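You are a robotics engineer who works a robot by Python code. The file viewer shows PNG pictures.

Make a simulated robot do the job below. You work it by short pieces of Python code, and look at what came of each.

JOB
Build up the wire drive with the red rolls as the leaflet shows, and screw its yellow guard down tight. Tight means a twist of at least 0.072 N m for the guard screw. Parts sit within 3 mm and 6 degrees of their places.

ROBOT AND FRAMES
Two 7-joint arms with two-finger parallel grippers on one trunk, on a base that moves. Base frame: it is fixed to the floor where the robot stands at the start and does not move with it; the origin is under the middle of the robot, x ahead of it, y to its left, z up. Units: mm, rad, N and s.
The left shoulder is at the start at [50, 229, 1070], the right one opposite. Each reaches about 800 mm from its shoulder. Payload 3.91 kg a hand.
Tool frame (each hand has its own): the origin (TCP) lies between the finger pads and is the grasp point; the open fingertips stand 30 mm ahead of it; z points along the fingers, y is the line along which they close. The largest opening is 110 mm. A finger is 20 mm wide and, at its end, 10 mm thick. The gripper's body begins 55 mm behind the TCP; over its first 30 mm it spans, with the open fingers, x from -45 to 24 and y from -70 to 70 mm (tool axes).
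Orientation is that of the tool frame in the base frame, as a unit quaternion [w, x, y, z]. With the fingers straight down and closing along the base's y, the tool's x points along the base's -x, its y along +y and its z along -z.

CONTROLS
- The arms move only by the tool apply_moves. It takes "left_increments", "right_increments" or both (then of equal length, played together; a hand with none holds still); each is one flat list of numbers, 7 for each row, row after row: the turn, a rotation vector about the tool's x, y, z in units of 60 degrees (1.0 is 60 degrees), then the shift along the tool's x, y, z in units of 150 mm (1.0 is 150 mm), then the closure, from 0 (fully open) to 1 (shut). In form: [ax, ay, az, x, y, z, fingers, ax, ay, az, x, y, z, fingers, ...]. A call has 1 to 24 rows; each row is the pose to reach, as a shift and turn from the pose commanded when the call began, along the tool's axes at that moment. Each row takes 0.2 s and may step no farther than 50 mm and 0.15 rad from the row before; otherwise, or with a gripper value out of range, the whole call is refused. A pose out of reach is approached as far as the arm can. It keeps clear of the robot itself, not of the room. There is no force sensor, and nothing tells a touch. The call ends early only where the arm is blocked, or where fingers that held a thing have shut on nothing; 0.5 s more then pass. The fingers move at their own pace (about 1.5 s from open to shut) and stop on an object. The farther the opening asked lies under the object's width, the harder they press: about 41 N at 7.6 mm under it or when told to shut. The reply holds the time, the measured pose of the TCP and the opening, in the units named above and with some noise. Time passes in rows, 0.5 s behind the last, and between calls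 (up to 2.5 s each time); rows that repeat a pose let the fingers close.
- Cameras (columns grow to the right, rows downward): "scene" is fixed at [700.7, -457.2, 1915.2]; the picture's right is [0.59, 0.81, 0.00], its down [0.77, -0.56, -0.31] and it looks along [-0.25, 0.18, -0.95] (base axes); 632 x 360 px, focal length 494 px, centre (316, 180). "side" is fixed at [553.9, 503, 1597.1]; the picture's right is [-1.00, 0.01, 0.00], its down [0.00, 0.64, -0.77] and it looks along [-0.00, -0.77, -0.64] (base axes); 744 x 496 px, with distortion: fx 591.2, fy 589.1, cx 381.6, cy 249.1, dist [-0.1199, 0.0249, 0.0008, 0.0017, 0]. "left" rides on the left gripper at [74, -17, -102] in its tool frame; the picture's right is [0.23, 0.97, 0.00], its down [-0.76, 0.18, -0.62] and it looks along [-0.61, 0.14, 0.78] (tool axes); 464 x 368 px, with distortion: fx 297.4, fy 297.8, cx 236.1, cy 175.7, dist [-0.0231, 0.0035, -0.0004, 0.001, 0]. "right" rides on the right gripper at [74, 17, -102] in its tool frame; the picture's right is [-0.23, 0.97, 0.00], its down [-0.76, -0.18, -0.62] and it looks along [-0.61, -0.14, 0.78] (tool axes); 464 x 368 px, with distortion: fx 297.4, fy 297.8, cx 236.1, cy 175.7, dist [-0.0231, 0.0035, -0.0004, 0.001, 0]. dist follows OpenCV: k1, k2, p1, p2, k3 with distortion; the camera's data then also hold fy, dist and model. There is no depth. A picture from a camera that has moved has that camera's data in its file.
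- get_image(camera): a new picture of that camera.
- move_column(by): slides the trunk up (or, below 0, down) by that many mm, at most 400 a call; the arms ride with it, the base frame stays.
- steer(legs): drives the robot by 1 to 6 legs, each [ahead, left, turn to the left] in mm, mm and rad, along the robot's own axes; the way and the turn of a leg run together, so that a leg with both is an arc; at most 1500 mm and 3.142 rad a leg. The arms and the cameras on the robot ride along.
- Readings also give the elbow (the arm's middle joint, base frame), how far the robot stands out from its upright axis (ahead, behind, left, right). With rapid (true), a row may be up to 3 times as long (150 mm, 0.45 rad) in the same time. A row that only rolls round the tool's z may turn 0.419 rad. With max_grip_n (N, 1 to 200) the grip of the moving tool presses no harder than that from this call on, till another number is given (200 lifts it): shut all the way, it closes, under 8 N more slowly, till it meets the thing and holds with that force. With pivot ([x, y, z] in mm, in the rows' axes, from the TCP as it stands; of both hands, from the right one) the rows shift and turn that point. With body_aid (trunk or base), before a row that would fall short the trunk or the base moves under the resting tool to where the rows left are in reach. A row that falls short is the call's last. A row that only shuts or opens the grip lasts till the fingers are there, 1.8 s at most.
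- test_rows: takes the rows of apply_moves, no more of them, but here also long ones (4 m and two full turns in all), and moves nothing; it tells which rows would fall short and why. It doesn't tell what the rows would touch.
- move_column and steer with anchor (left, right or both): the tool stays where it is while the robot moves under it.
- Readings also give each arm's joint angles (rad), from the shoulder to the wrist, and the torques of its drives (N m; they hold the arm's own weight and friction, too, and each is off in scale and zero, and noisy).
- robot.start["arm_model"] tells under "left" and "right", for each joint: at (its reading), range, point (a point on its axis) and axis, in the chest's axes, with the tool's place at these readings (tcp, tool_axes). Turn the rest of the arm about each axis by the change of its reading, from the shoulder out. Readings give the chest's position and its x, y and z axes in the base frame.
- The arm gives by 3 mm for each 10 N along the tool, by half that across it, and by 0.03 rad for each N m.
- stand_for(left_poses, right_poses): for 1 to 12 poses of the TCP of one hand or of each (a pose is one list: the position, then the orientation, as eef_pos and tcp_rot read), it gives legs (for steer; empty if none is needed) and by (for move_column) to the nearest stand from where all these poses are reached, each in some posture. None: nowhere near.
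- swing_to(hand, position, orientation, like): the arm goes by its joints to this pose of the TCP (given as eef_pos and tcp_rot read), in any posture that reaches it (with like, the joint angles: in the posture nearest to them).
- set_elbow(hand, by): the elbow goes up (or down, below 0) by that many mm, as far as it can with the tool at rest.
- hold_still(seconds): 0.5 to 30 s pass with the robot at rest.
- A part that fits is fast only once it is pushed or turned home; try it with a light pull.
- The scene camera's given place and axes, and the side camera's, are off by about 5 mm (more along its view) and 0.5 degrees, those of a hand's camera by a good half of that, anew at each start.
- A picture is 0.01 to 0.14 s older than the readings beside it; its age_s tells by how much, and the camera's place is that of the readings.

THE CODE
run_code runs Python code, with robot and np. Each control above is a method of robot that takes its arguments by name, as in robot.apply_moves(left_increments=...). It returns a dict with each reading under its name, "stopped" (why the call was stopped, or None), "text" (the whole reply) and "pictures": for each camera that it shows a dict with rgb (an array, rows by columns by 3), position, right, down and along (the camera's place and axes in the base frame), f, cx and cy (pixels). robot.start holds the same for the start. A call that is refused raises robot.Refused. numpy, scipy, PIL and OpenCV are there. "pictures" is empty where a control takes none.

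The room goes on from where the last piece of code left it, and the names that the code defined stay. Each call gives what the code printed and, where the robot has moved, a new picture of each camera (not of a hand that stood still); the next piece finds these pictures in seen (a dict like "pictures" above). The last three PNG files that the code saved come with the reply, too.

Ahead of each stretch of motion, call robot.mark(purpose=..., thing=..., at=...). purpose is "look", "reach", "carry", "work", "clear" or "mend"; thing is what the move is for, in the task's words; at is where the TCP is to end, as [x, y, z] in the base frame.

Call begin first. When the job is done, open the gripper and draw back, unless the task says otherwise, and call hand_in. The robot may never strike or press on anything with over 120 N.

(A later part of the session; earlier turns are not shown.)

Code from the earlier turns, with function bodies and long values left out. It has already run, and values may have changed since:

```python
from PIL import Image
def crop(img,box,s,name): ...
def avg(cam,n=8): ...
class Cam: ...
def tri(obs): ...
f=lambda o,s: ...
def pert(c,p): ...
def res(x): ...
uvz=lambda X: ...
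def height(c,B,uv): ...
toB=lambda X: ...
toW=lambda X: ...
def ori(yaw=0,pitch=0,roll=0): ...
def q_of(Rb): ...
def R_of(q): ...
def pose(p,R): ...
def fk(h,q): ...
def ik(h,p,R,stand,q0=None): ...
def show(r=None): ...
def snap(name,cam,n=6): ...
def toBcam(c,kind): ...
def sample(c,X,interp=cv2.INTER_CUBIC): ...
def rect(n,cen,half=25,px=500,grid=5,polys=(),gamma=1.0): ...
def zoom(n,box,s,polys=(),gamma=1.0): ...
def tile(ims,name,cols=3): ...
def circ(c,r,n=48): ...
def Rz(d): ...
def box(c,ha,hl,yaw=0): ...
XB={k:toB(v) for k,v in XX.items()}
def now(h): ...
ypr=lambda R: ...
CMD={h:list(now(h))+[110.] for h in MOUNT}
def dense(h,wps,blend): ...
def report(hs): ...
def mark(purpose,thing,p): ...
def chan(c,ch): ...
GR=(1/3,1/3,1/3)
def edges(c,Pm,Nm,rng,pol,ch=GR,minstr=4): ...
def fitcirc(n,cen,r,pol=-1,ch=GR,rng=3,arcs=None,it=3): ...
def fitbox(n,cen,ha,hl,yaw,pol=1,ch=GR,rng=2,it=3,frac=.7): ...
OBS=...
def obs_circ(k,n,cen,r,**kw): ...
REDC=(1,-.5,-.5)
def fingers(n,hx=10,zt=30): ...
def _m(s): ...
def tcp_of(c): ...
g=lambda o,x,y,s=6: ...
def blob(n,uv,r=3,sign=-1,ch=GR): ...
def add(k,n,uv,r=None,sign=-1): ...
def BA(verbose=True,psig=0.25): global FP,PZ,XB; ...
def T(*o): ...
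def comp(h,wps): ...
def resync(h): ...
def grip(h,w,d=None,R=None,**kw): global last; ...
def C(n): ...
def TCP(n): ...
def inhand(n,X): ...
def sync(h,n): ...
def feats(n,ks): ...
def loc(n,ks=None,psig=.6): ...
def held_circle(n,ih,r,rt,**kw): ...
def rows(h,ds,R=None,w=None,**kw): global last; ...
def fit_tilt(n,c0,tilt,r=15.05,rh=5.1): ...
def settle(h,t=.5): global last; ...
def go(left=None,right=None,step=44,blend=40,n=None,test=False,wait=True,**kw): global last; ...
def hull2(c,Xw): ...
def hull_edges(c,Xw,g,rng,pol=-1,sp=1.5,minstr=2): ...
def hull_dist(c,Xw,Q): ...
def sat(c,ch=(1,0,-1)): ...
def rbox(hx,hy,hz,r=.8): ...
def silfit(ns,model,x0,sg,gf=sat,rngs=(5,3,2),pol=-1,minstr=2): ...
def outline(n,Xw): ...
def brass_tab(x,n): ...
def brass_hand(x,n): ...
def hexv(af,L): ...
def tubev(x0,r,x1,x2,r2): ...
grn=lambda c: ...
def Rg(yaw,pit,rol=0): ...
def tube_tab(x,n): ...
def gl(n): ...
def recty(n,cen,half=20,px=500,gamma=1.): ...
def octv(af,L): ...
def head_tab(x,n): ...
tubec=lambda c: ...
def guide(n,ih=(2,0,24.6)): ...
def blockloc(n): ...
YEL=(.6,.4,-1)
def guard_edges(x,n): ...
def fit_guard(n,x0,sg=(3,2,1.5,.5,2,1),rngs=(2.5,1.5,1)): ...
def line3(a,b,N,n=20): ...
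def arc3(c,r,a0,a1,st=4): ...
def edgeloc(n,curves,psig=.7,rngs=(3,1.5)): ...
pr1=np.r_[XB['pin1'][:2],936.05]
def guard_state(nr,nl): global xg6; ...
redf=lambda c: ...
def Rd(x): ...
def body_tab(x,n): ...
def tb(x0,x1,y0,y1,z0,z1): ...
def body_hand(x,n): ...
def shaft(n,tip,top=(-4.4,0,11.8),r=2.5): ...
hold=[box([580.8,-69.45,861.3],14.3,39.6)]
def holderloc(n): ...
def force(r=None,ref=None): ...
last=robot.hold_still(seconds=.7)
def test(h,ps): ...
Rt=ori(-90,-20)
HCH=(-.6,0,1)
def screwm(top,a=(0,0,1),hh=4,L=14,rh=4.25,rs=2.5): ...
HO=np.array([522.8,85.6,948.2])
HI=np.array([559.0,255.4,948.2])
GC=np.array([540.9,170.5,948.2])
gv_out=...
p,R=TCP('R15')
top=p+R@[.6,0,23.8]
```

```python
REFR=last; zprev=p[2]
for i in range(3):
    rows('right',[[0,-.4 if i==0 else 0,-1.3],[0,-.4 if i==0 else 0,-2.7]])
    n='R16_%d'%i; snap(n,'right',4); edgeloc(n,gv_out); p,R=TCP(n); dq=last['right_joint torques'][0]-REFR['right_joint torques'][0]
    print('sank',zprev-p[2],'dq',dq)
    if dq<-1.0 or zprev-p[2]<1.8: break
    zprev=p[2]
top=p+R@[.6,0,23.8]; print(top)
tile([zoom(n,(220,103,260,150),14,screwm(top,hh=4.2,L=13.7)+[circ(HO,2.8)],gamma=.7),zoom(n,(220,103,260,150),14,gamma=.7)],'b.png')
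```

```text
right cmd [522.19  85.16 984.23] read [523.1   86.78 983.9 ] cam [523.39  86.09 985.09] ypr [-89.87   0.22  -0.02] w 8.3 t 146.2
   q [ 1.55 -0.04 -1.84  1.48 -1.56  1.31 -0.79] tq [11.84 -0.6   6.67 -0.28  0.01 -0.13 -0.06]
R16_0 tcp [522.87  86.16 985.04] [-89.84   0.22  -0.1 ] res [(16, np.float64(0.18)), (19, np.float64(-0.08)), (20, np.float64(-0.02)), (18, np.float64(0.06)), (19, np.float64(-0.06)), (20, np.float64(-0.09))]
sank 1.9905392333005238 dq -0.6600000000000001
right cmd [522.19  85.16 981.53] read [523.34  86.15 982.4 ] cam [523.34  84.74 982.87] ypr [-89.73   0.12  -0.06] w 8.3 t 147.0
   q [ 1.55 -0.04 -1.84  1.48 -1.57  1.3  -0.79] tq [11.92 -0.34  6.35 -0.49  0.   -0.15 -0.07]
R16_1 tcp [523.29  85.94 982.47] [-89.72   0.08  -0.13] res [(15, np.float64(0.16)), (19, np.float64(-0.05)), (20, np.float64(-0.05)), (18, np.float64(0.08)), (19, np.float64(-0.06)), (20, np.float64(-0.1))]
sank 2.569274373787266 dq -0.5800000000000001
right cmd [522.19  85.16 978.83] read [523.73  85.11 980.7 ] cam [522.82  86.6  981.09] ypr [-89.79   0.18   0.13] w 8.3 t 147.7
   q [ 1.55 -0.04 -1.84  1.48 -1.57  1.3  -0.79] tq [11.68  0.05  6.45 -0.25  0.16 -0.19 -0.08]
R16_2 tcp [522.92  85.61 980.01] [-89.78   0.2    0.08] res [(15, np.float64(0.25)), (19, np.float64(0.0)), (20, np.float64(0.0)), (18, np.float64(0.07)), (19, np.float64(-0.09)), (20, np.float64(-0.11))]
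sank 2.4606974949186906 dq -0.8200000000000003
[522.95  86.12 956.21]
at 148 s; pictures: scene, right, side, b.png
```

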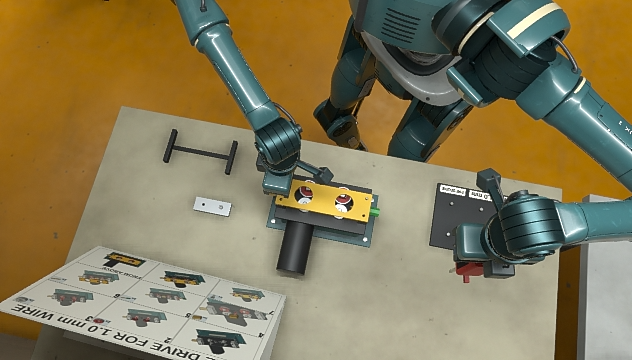

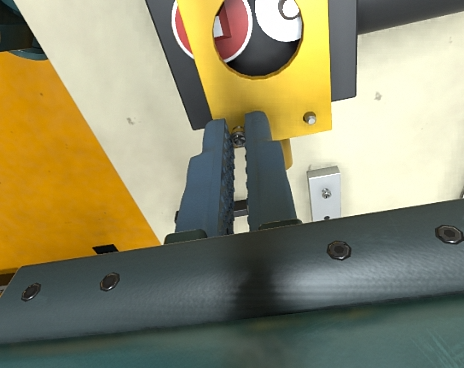

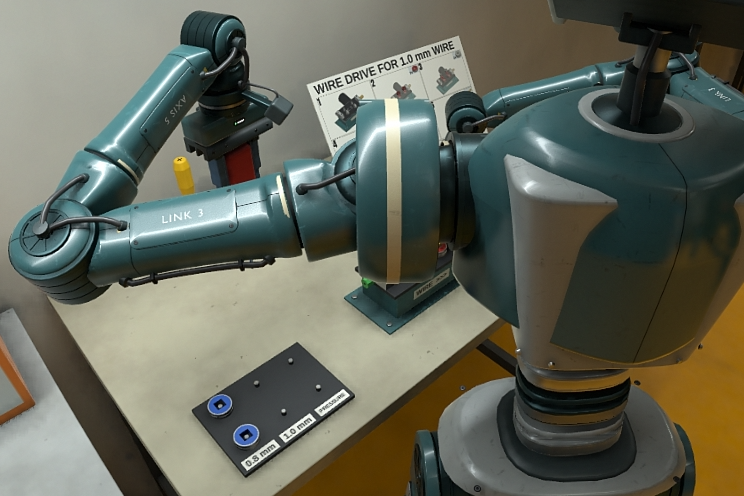

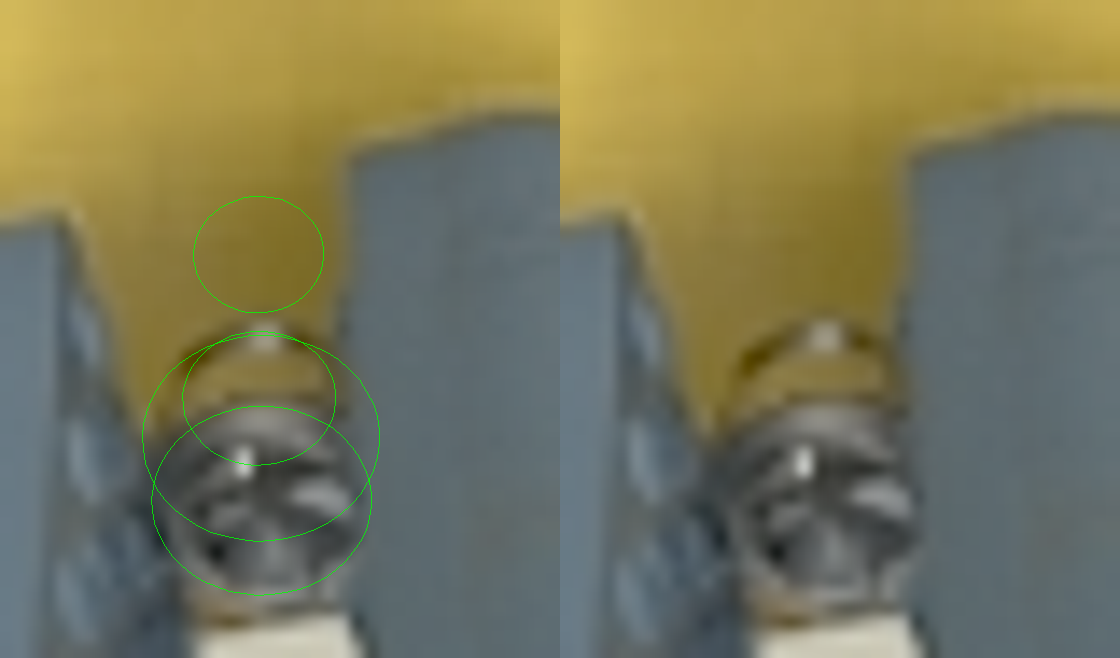

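```python
mark('clear','guard screw',CMD['right'][0]+[0,0,25])
grip('right',19)
snap('R17','right',6); edgeloc('R17',gv_out[1:])
p=CMD['right'][0]
G1=np.array([580.65,-48.8,866.3]); GP=np.array([-5.5,0,27.4]); tg=G1-Rt@GP+[0,0,11]
mark('reach','guard screw',tg)
w=[(p+[0,0,30],None,19),([560,-20,985],ori(-90,-10),19),(tg+[0,0,25],Rt,19),(tg,None,19)]
go(right=w,blend=15,step=36)
snap('R18','right',8); snap('scene13','scene',8)
tile([zoom('R17',(210,103,270,160),10,screwm([522.8,85.6,957])[:2],gamma=.7),zoom('R18',(170,60,320,220),4,hold+screwm(G1+[0,0,2.7])[:2]),zoom('scene13',(265,165,315,215),10)],'a.png')
```

```text
right cmd [522.19  85.16 978.83] read [523.73  85.11 980.6 ] cam [522.78  86.55 980.97] ypr [-89.78   0.16   0.14] w 19.1 t 148.3
   q [ 1.55 -0.04 -1.84  1.48 -1.57  1.3  -0.79] tq [11.99 -0.34  6.95 -0.58  0.   -0.04 -0.06]
R17 tcp [522.85  85.67 980.13] [-89.74   0.18   0.15] res [(19, np.float64(0.01)), (17, np.float64(0.08)), (18, np.float64(0.03)), (19, np.float64(-0.02)), (20, np.float64(0.03))]
right cmd [580.65 -53.   904.93] read [583.5  -50.53 906.8 ] cam [583.31 -52.13 905.49] ypr [-89.61 -20.16   0.18] w 19.1 t 151.1
   q [ 1.27 -0.04 -1.67  0.64 -1.32  1.31 -1.7 ] tq [15.16 -0.91  4.14  0.87  0.32 -0.04 -0.03]
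at 151 s; pictures: scene, right, side, a.png
```

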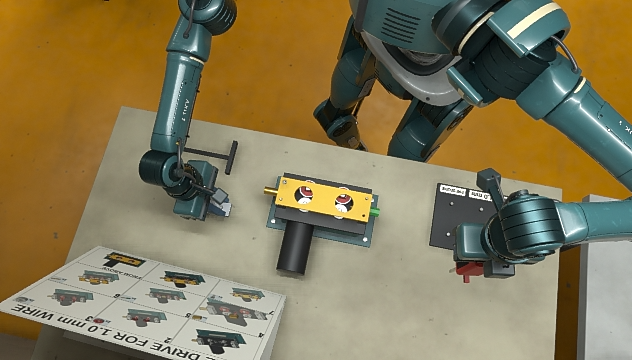

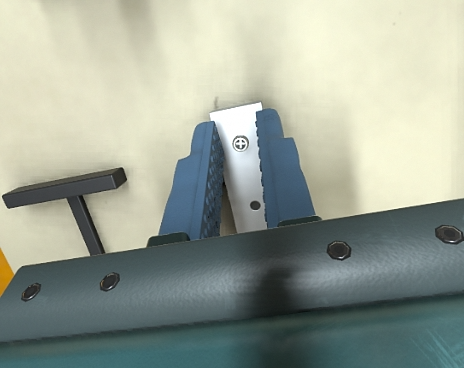

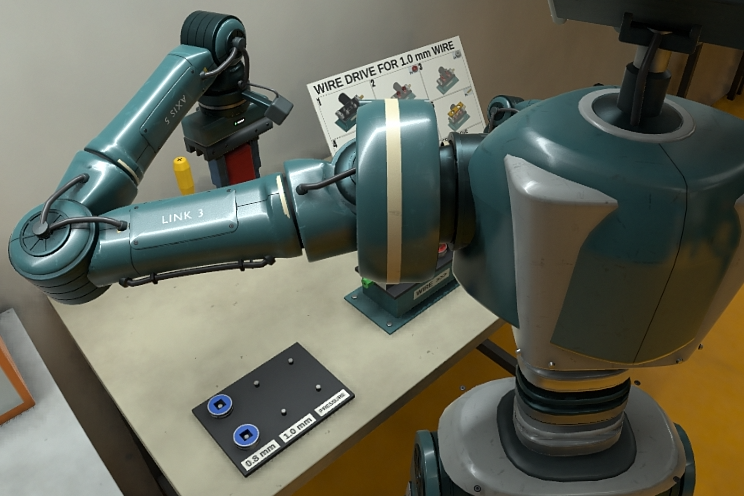

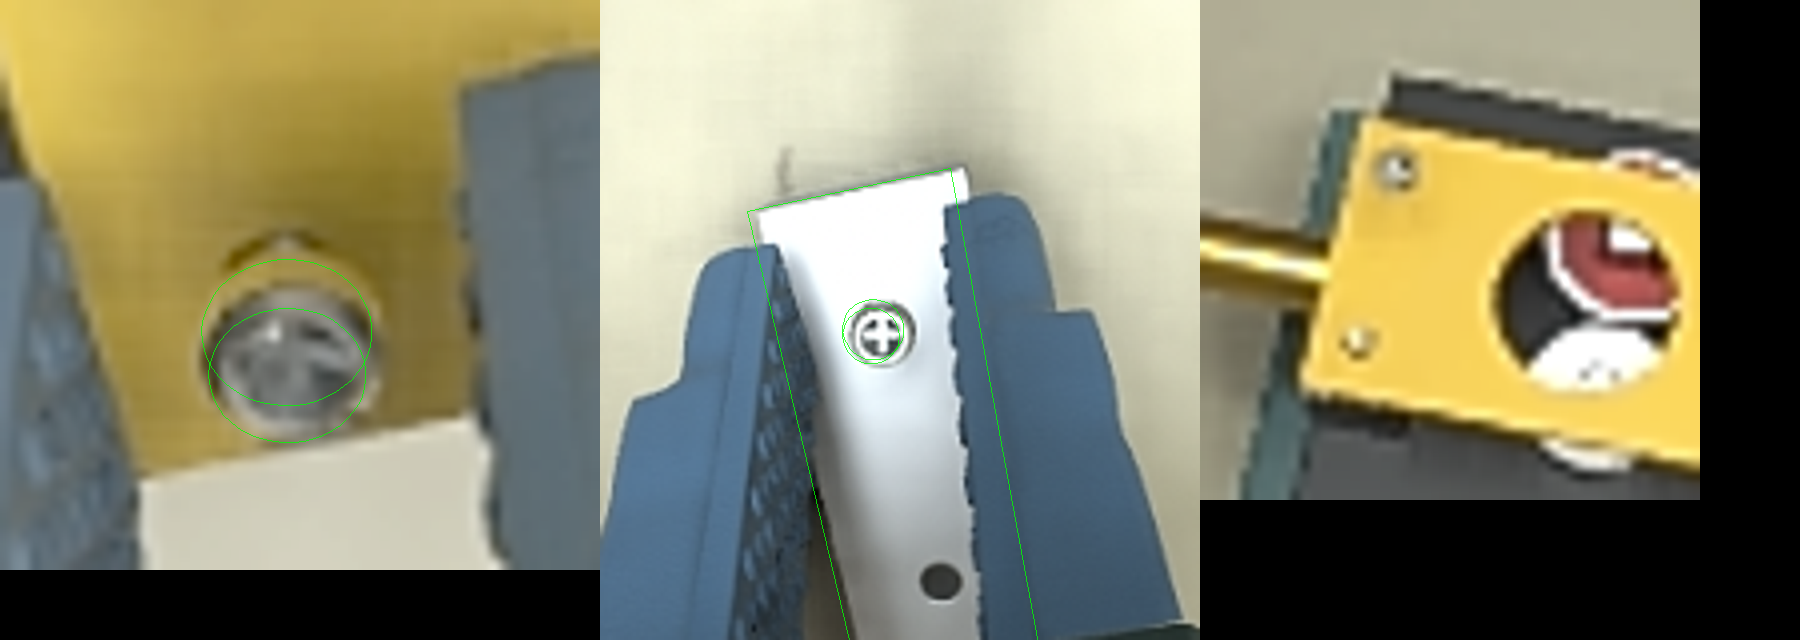

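```python
z4=f((170,60),4)
XB['h2']=np.array([580.72,-89.45,861.3]); XB['hq0']=np.array([595.35,-29.7,861.3]); XB['hq3']=np.array([566.1,-29.7,861.3])
obs_circ('h2','R18',XB['h2'],3,pol=1,rng=2.5); add('hq0','R18',z4(363,169)); add('hq3','R18',z4(157,213))
p,R=loc('R18')
o=fitcirc('R18',[580.7,-48.8,868],4.4,pol=1,rng=1.2); print('head',o)
hd=o[0]; sync('right','R18'); Rn=ori(-90,-20)
d=np.r_[hd[:2],866.4]-Rn@GP-p; print(d,'low corner',p+d+Rn@[-10,0,30])
rows('right',[[d[0],d[1],z] for z in(-3,-8,d[2])],R=Rn)
settle('right')
snap('R19','right',6); obs_circ('h2','R19',XB['h2'],3,pol=1,rng=2.5); p,R=loc('R19'); o=fitcirc('R19',[580.7,-48.8,868],4.4,pol=1,rng=1.5); print('head',o,inhand('R19',o[0]))
```

```text
h2 R18 [582.34 -89.64 861.3 ] 3.12 0.04
R18 tcp [581.93 -51.58 906.13] [-89.69 -20.18   0.08] res 0.17712019292952164
head (array([581.28, -48.18, 868.  ]), np.float64(3.97), 0.13)
[ -0.65  -0.81 -12.1 ] low corner [581.28 -51.52 862.42]
right cmd [581.28 -52.38 894.03] read [581.27 -51.6  895.9 ] cam [582.73 -52.26 894.08] ypr [-90.05 -20.14   0.28] w 19.1 t 152.0
   q [ 1.25 -0.06 -1.67  0.6  -1.32  1.29 -1.71] tq [14.33 -1.51  3.96  0.32  0.29 -0.09 -0.09]
right cmd [581.28 -52.38 894.03] read [581.34 -51.39 895.8 ] cam [582.74 -51.99 894.08] ypr [-90.02 -20.14   0.28] w 19.1 t 152.5
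   q [ 1.25 -0.06 -1.67  0.6  -1.32  1.29 -1.72] tq [14.99 -1.6   3.97  0.34  0.31 -0.04 -0.06]
h2 R19 [582.32 -88.73 861.3 ] 3.11 0.03
R19 tcp [581.34 -52.45 894.45] [-90.09 -20.09   0.18] res 0.11739619389683753
head (array([580.51, -48.78, 868.  ]), np.float64(4.53), 0.09) [-5.64 -0.92 26.1 ]
at 153 s; pictures: scene, right, side
```

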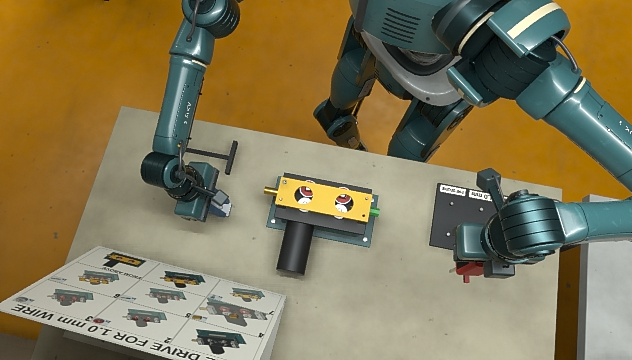

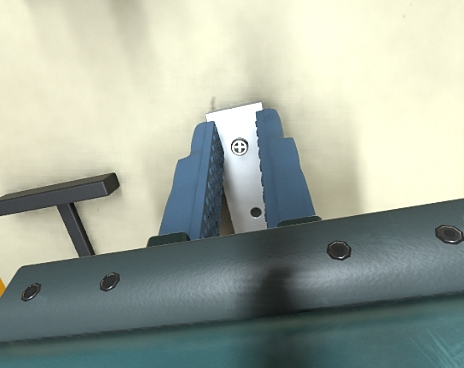

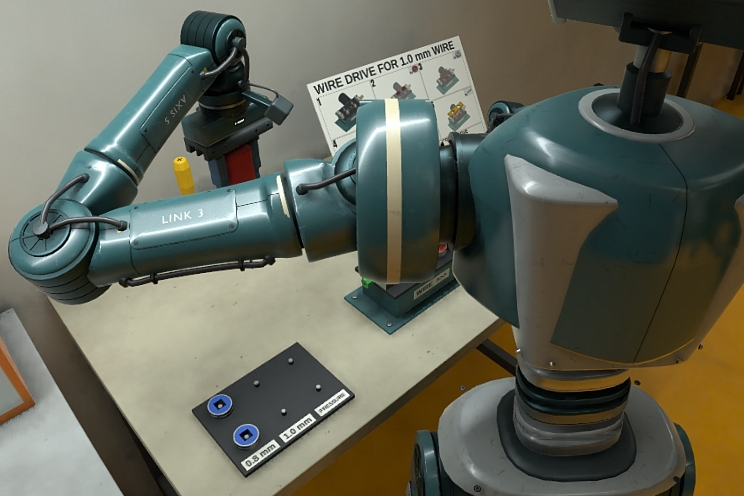

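```python
grip('right',0,d=[-.9,0,-.7],max_grip_n=25)
settle('right')
snap('R20','right',6); p,R=TCP('R20')
print(zoom('R20',(200,90,280,230),6,hold+[circ(XB['h2'],3.1)],gamma=.8).save('b.png'))
hv2=[(line3([569,-29.7,861.3],[593,-29.7,861.3],[0,1,0]),-1,HCH),(line3([566.1,-30.5,861.3],[566.1,-32.5,861.3],[-1,0,0],6),-1,HCH),(line3([595.4,-30.5,861.3],[595.4,-33,861.3],[1,0,0],6),-1,HCH)]
edgeloc('R20',hv2); p,R=TCP('R20')
TIPS=R.T@(np.array([580.72,-49.7,851.5])-p); TOPS=R.T@(np.array([580.6,-48.8,868.8])-p); print('tip, top in hand',TIPS,TOPS)
if 7<last['right_width']<10:
    sync('right','R20'); TIPS[1]=0; TOPS[1]=0
    Rn=ori(-90,-21); tg=HI+[0,0,5]-Rn@TIPS
    w=[(p+[0,0,3],None,None),(p+[0,0,50],None,None),([572,20,1020],Rn,None),(tg+[0,-25,25],None,None),(tg,None,None)]
    go(right=w,blend=22,step=34,test=True)
    mark('carry','guard screw',tg)
    go(right=w,blend=22,step=34)
    snap('R21','right',10); snap('scene14','scene',8); snap('side14','side',8)
    zoom('R21',(130,60,350,240),5,[circ(HI,2.8)]).save('a.png')
```

```text
right cmd [580.38 -52.38 893.33] read [581.09 -52.39 894.8 ] cam [580.75 -51.92 893.14] ypr [-90.05 -19.73   0.22] w 8.2 t 153.4
   q [ 1.25 -0.05 -1.68  0.62 -1.33  1.29 -1.71] tq [15.1  -0.93  4.    0.79  0.35 -0.02  0.  ]
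right cmd [580.38 -52.38 893.33] read [581.03 -52.6  894.8 ] cam [580.75 -52.08 893.15] ypr [-90.04 -19.73   0.22] w 8.1 t 153.9
   q [ 1.25 -0.05 -1.68  0.62 -1.33  1.29 -1.71] tq [14.95 -1.01  3.77  0.4   0.33 -0.05 -0.02]
None
R20 tcp [580.3  -52.77 893.44] [-90.05 -19.7    0.2 ] res [(20, np.float64(0.01)), (6, np.float64(-0.03)), (6, np.float64(0.0))]
tip, top in hand [-11.25   0.28  40.52] [-4.57  0.21 24.53]
14 every row is in reach
right cmd [559.   251.38 995.06] read [558.92 251.7  996.8 ] cam [559.02 250.58 997.22] ypr [-90.18 -21.34  -0.18] w 8.1 t 157.6
   q [ 1.43 -0.32 -1.73  1.23 -1.38  1.16 -0.82] tq [11.24 -0.85  6.67  0.56  0.27 -0.31 -0.08]
at 158 s; pictures: scene, right, side, b.png, a.png
```

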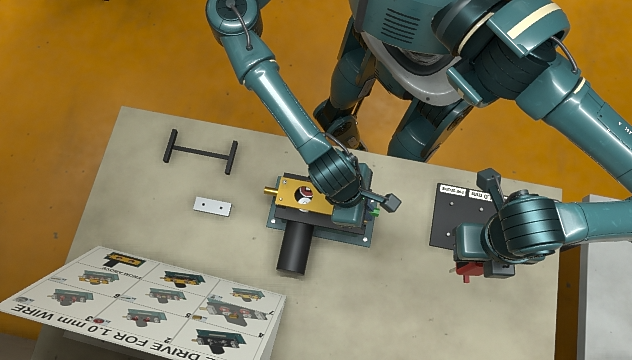

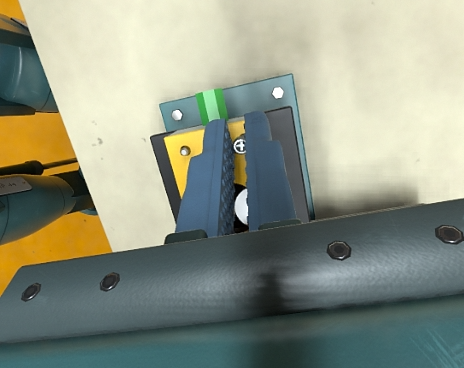

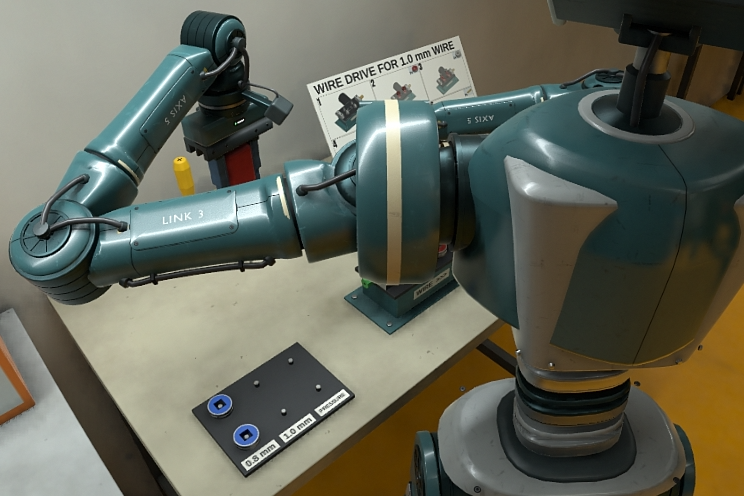

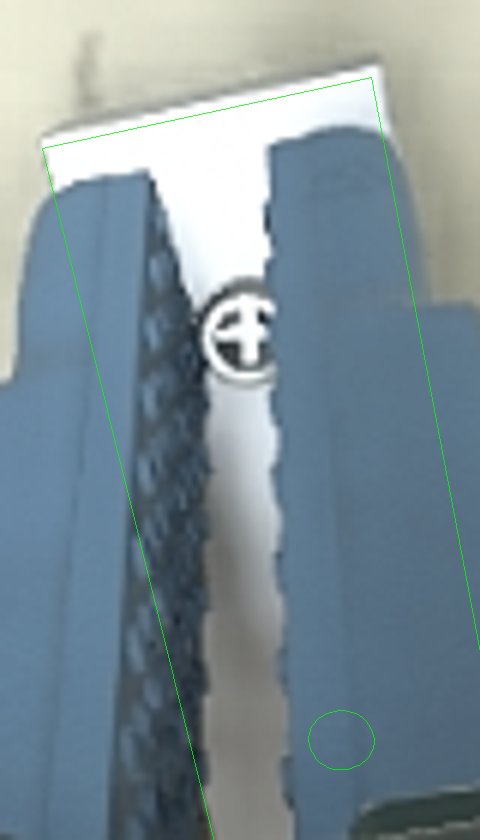

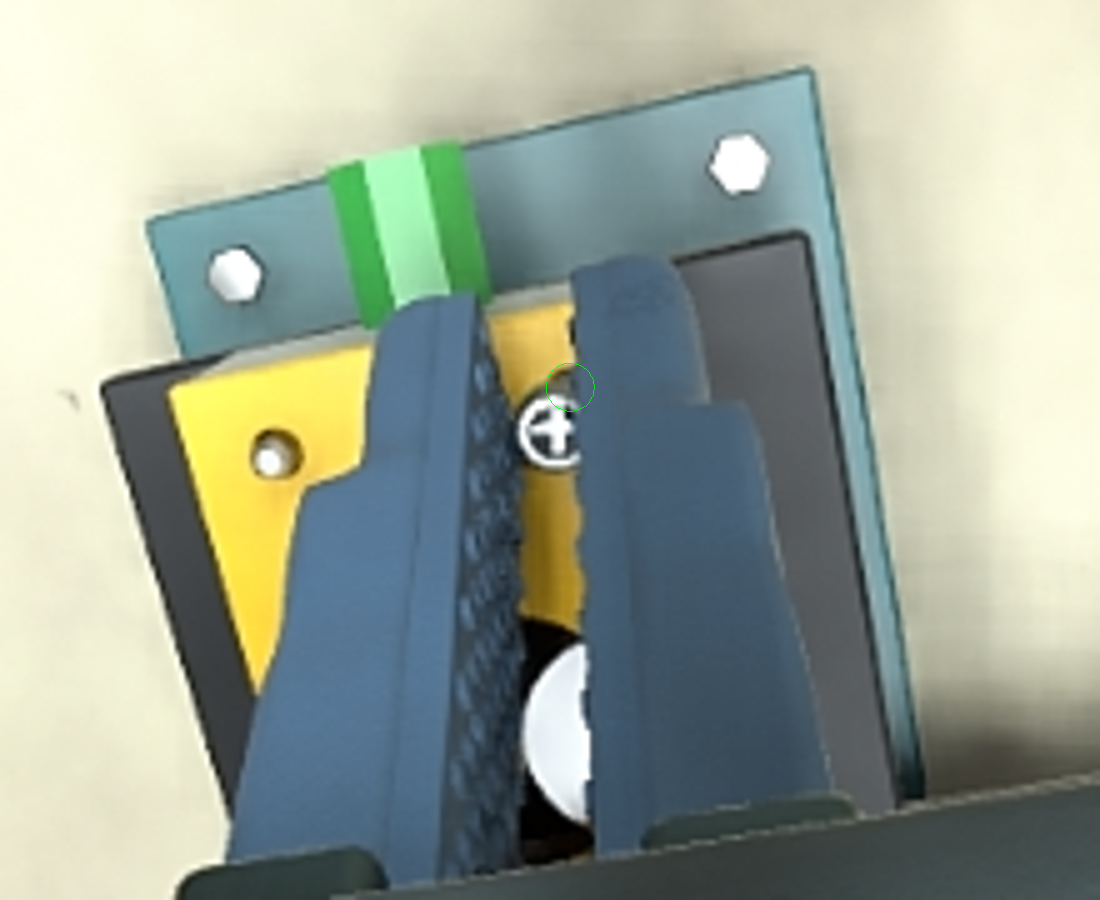

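```python
GI=np.array([541.0,170.4,948.2])
gv_in=[(line3(GI+[-28.8,93,0],GI+[-28.8,58,0],[-1,0,0]),-1,YEL),(line3(GI+[-27,94.8,0],GI+[-7,94.8,0],[0,1,0]),-1,YEL),(line3([491.8,262,920.4],[491.8,205,920.4],[-1,0,0]),1,GR),(line3([590.3,262,920.4],[590.3,190,920.4],[1,0,0]),1,GR),(arc3(pr1,15.05,110,240),-1,GR),(line3([574,264.6,920.4],[588,264.6,920.4],[0,1,0]),1,GR)]
def inloc(n):
    add('dow1',n,C(n).proj(XB['dow1']),4,1); add('boltFL',n,C(n).proj(XB['boltFL']),8,1); add('dow1',n,blob(n,OBS['dow1'][n],3.5,1,ch=(0,0,1)))
    a=loc(n)[0]; edgeloc(n,gv_in[:1]+gv_in[2:5]+[(arc3([522.95,255.35,948.2],2.85,-30,170,15),1,YEL)])
    p,R=TCP(n); print('tip',p+R@TIPS,'top',p+R@TOPS); return p,R
p,R=inloc('R21')
def sm(p,R):
    a=R@(TOPS-TIPS); L=np.linalg.norm(a); return screwm(p+R@TOPS,a/L,4,L-4)
tile([zoom('R21',(222,120,262,165),14,sm(p,R)+[circ(HI,2.8)],gamma=.7),zoom('R21',(222,120,262,165),14,gamma=.7),zoom('R20',(222,120,262,165),14,gamma=.7)],'a.png')
zoom('R21',(140,80,320,240),5,[q[0][0] for q in gv_in]+[circ([522.95,255.35,948.2],2.85)]).save('b.png')
```

```text
R21 tcp [558.81 251.22 997.13] [-90.21 -21.39  -0.2 ] res 0.08758485095461312
R21 tcp [558.96 250.93 995.87] [-90.31 -21.34  -0.29] res [(20, np.float64(0.21)), (20, np.float64(-0.11)), (20, np.float64(0.06)), (33, np.float64(0.01)), (14, np.float64(-0.1))]
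tip [558.77 255.2  954.03] top [558.86 255.6  971.35]
at 158 s; pictures: a.png, b.png
```

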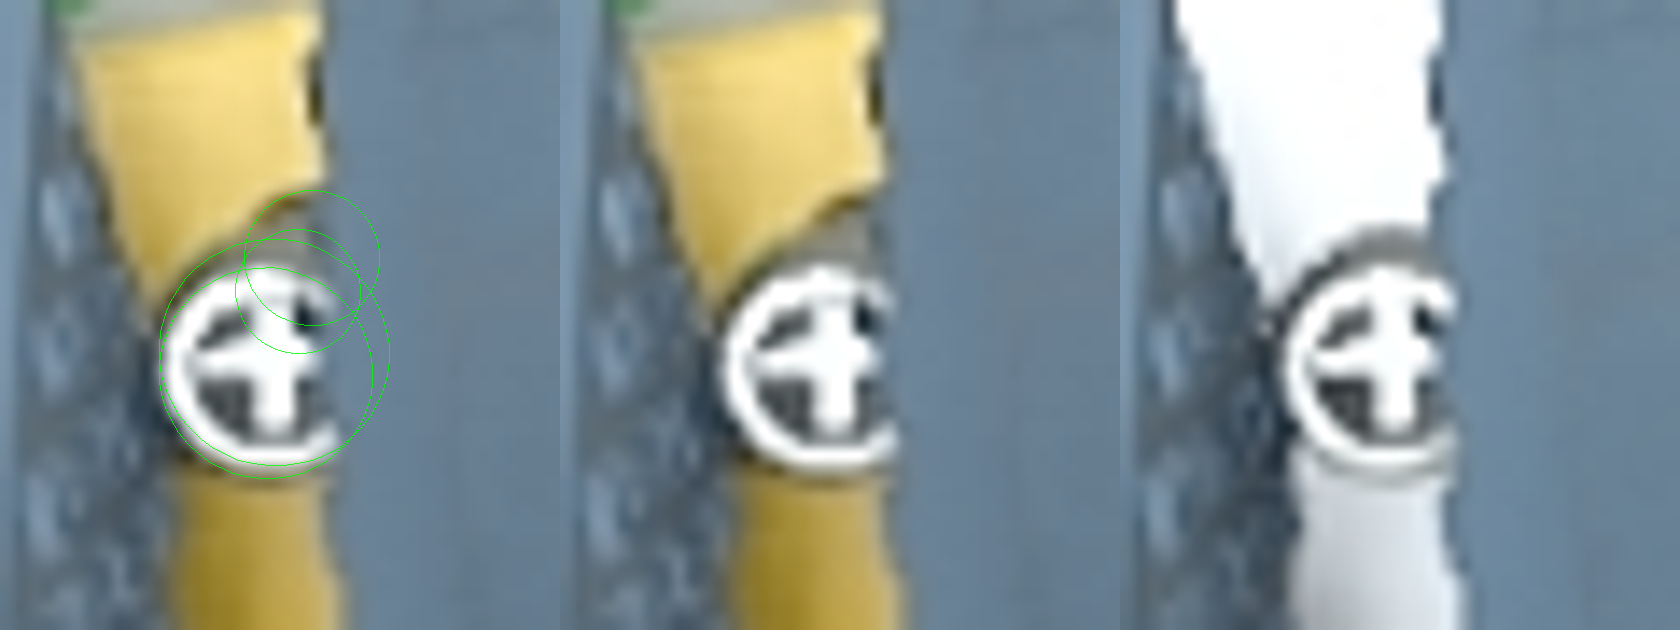

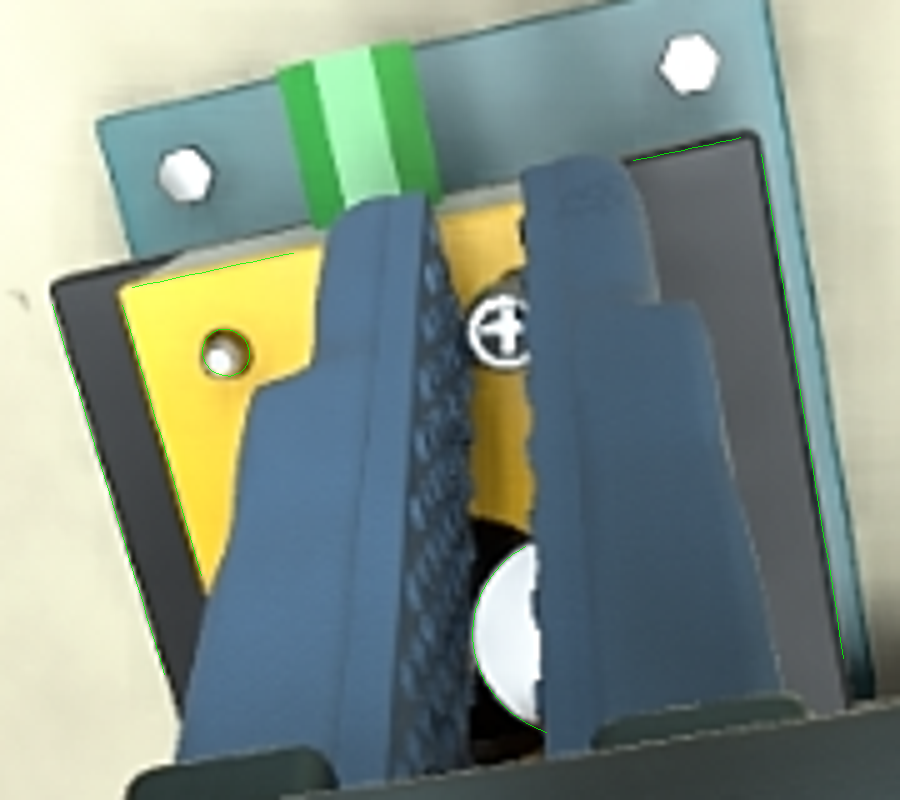

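```python
sync('right','R21'); REFR=last
rows('right',[[.1,0,z] for z in(-2,-4.5,-6.5,-8.5)])
settle('right')
snap('R22','right',8); p,R=inloc('R22')
tile([zoom('R22',(222,120,262,165),14,sm(p,R)+[circ(HI,2.8)],gamma=.7),zoom('R22',(222,120,262,165),14,gamma=.7)],'a.png')
```

```text
right cmd [559.06 250.93 987.37] read [561.03 251.91 989.5 ] cam [560.79 250.48 989.21] ypr [-90.03 -21.28  -0.03] w 8.1 t 158.7
   q [ 1.42 -0.33 -1.74  1.21 -1.39  1.15 -0.83] tq [10.68 -1.87  6.27  0.31  0.23 -0.39 -0.05]
right cmd [559.06 250.93 987.37] read [560.96 251.98 989.4 ] cam [560.72 250.54 989.21] ypr [-90.04 -21.28  -0.03] w 8.1 t 159.2
   q [ 1.42 -0.33 -1.74  1.21 -1.39  1.15 -0.83] tq [11.03 -1.49  6.91  0.46  0.26 -0.36  0.  ]
R22 tcp [559.53 251.3  989.31] [-90.13 -21.34  -0.2 ] res 0.20267994169810777
R22 tcp [559.42 250.75 987.42] [-90.31 -21.33  -0.32] res [(20, np.float64(0.19)), (20, np.float64(-0.11)), (19, np.float64(0.01)), (33, np.float64(-0.09)), (14, np.float64(-0.02))]
tip [559.22 255.   945.58] top [559.31 255.41 962.9 ]
at 159 s; pictures: scene, right, side, a.png
```

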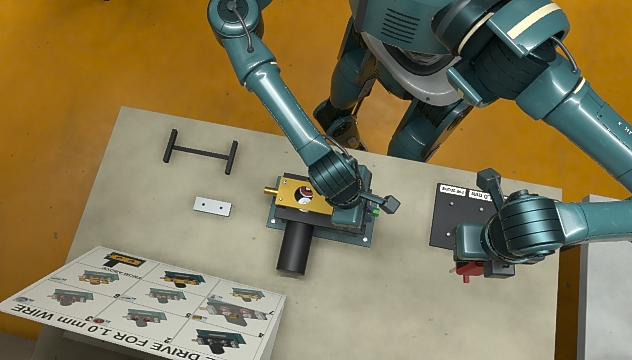

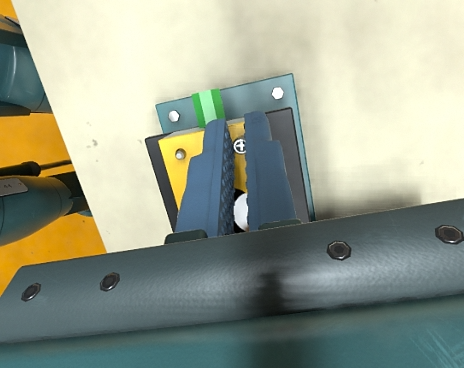

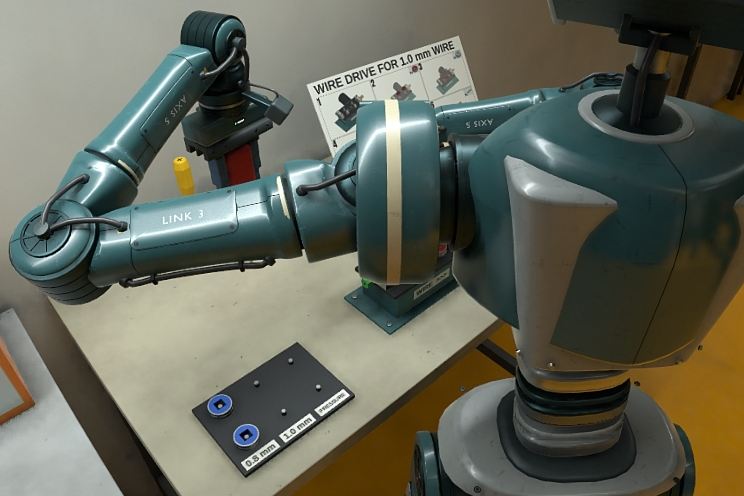

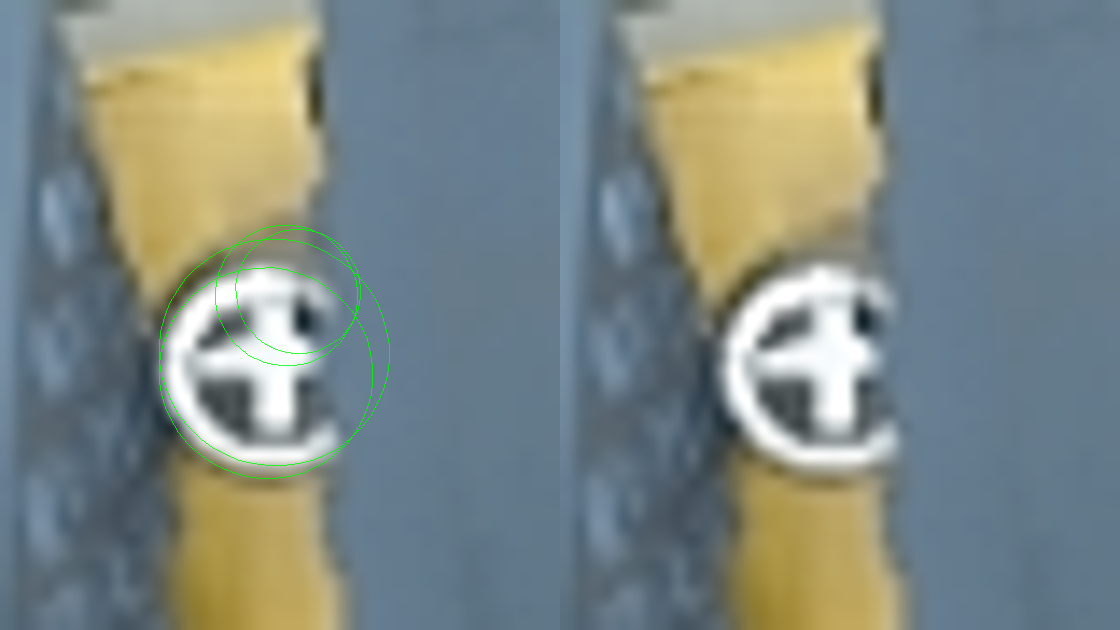

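```python
rows('right',[[-.2,0,z] for z in(-1.5,-3.5,-6.2)])
settle('right')
snap('R23','right',8); p,R=inloc('R23')
tile([zoom('R23',(222,120,262,165),14,sm(p,R)+[circ(HI,2.8)],gamma=.7),zoom('R23',(222,120,262,165),14,gamma=.7)],'a.png')
```

```text
right cmd [558.86 250.93 981.17] read [560.54 251.83 989.9 ] cam [559.54 250.47 987.76] ypr [-90.1  -21.52   0.03] w 8.1 t 160.0
   q [ 1.41 -0.33 -1.74  1.21 -1.39  1.14 -0.83] tq [ 7.28 -1.46  2.25 -0.32 -0.27 -0.08 -0.08]
right cmd [558.86 250.93 981.17] read [560.75 251.9  989.8 ] cam [559.78 250.49 987.73] ypr [-90.11 -21.56   0.05] w 8.1 t 160.5
   q [ 1.41 -0.33 -1.74  1.21 -1.39  1.14 -0.83] tq [ 7.78 -1.09  2.17  0.16 -0.24  0.   -0.04]
R23 tcp [559.8  251.06 987.64] [-90.13 -21.62   0.04] res 0.06365252736603111
R23 tcp [559.77 250.58 986.31] [-90.26 -21.55  -0.01] res [(20, np.float64(0.26)), (20, np.float64(-0.15)), (20, np.float64(-0.03)), (33, np.float64(-0.15)), (14, np.float64(-0.03))]
tip [559.79 255.   944.49] top [559.79 255.34 961.81]
at 161 s; pictures: scene, side, a.png
```

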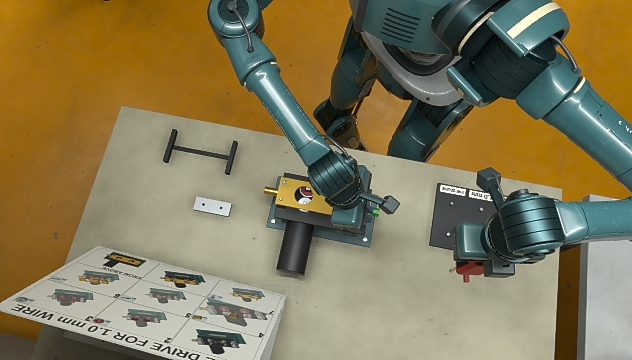

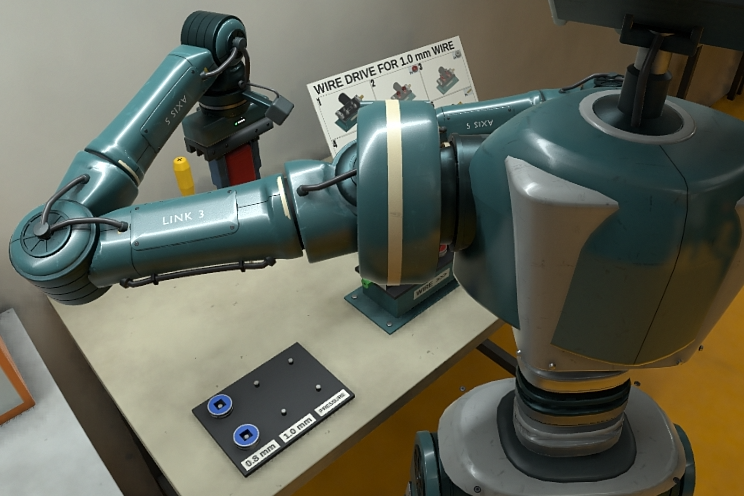

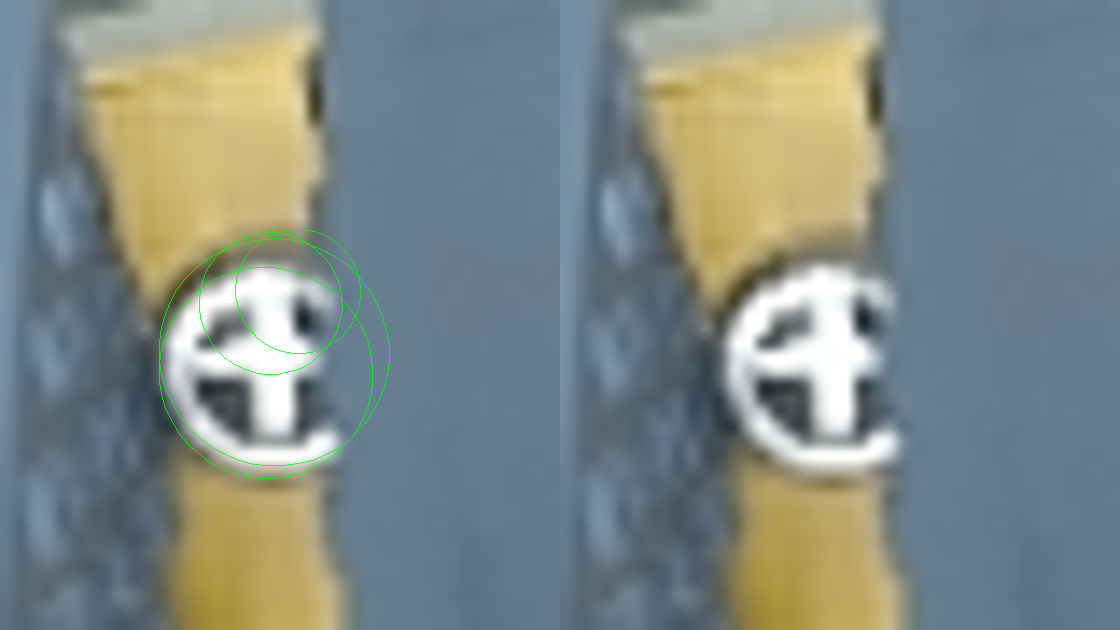

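```python
mark('mend','guard screw',CMD['right'][0]+[-1,.2,0])
rows('right',[[-.3,0,3.5],[-1,.2,5.8]])
settle('right')
snap('R24','right',6); p,R=inloc('R24'); REFR=last
d=np.clip(np.array([558.9,255.3])-(p+R@TIPS)[:2],-.6,.6)*.6
rows('right',[[*d,z] for z in(-1,-2,-3.2)])
settle('right')
snap('R25','right',6); p,R=inloc('R25')
tile([zoom(n,(222,120,262,165),14,[circ(HI,2.8)],gamma=.7) for n in('R24','R25')],'a.png')
```

```text
right cmd [557.86 251.13 986.97] read [560.49 251.19 987.  ] cam [560.32 251.06 987.69] ypr [-90.09 -21.32  -0.07] w 8.1 t 161.3
   q [ 1.42 -0.33 -1.74  1.21 -1.39  1.14 -0.83] tq [10.8  -1.41  6.16  0.45  0.24 -0.27  0.02]
right cmd [557.86 251.13 986.97] read [560.5  251.05 987.  ] cam [560.33 250.8  987.72] ypr [-90.11 -21.3   -0.1 ] w 8.1 t 161.8
   q [ 1.42 -0.33 -1.74  1.21 -1.39  1.15 -0.83] tq [10.65 -1.5   6.51  0.06  0.2  -0.31 -0.02]
R24 tcp [559.14 251.09 987.99] [-90.2  -21.33  -0.27] res 0.1982352335912765
R24 tcp [559.15 250.53 986.63] [-90.33 -21.31  -0.32] res [(20, np.float64(0.19)), (20, np.float64(-0.12)), (20, np.float64(-0.02)), (33, np.float64(-0.07)), (14, np.float64(0.02))]
tip [558.95 254.77 944.79] top [559.04 255.18 962.11]
right cmd [557.83 251.45 983.77] read [560.57 251.12 984.9 ] cam [559.35 250.9  983.21] ypr [-90.04 -21.23   0.05] w 8.1 t 162.7
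   q [ 1.41 -0.33 -1.75  1.22 -1.4   1.14 -0.82] tq [ 9.7  -2.14  6.42  1.42  0.62 -0.4   0.01]
right cmd [557.83 251.45 983.77] read [560.49 251.33 984.7 ] cam [559.27 251.04 983.1 ] ypr [-90.01 -21.24   0.08] w 8.1 t 163.2
   q [ 1.41 -0.33 -1.75  1.22 -1.4   1.14 -0.82] tq [ 9.88 -2.47  6.38  1.78  0.73 -0.32 -0.01]
R25 tcp [558.01 250.99 983.53] [-90.08 -21.26  -0.06] res 0.1293161228622921
R25 tcp [558.39 250.47 983.03] [-90.36 -21.16  -0.22] res [(20, np.float64(0.15)), (20, np.float64(-0.13)), (19, np.float64(0.02)), (33, np.float64(-0.12)), (14, np.float64(-0.05))]
tip [558.26 254.6  941.18] top [558.33 255.06 958.5 ]
at 163 s; pictures: scene, right, side, a.png
```

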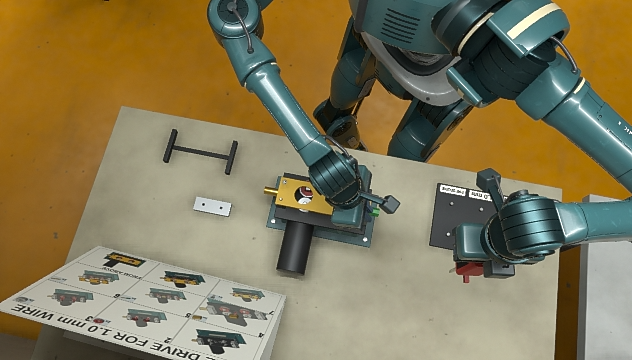

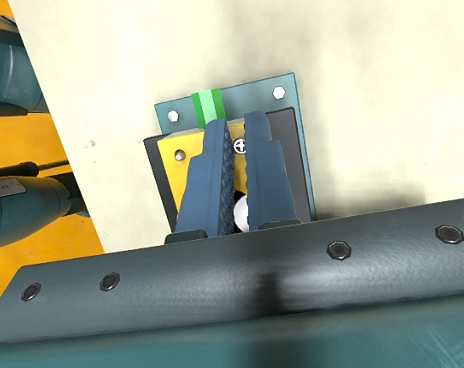

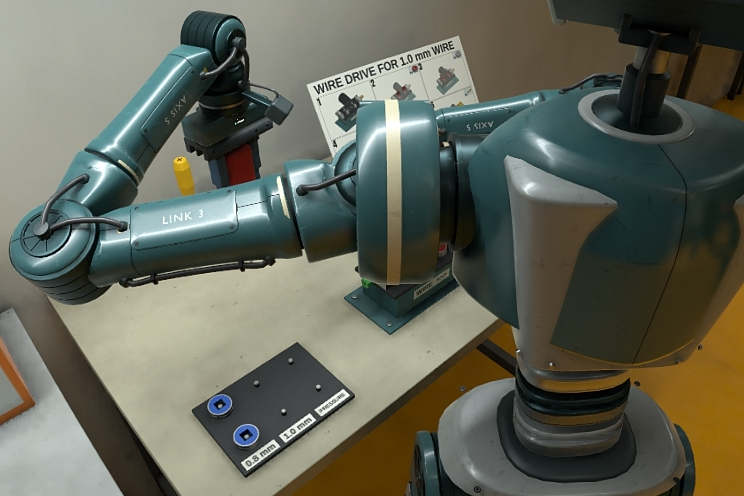

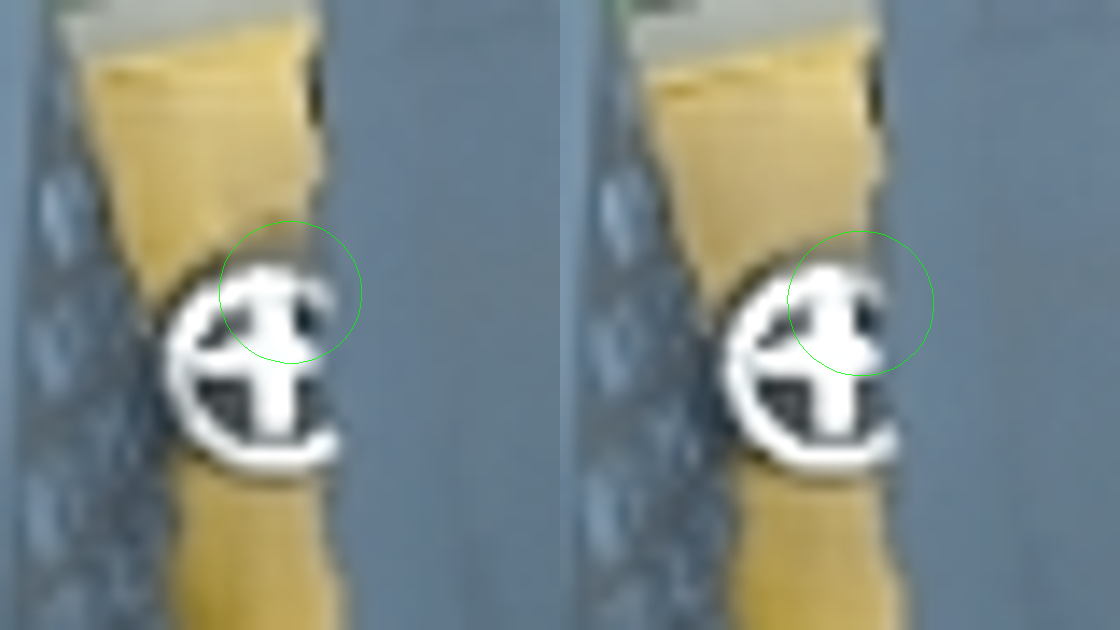

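```python
snap('R26','right'); snap('scene15','scene')
inloc('R26')
show()
Image.fromarray(C('R26').rgb).resize((928,736),Image.BICUBIC).save('a.png')
zoom('scene15',(250,30,560,260),3.5).save('b.png')
```

```text
R26 tcp [558.01 250.99 983.53] [-90.08 -21.26  -0.06] res 0.12867079162339223
R26 tcp [558.38 250.43 983.02] [-90.34 -21.17  -0.22] res [(20, np.float64(0.15)), (20, np.float64(-0.13)), (19, np.float64(0.02)), (33, np.float64(-0.11)), (14, np.float64(-0.07))]
tip [558.25 254.57 941.17] top [558.31 255.03 958.49]
left [ 639.74  427.75 1158.6 ] yaw,pitch,roll [ 8.94 -0.4   0.1 ] w 42.1 q [ 2.05  1.83 -1.64  2.28 -1.39  1.96 -1.75] tq [ 3.55 -4.98  6.93 -1.33  0.07 -0.12 -0.06]
right [560.49 251.33 984.7 ] yaw,pitch,roll [-90.23 -21.35   0.17] w 8.1 q [ 1.41 -0.33 -1.75  1.22 -1.4   1.14 -0.82] tq [ 9.88 -2.47  6.38  1.78  0.73 -0.32 -0.01]
chest [ 172.91  284.88 1262.5 ] stopped None t 163.2
at 163 s; pictures: a.png, b.png
```

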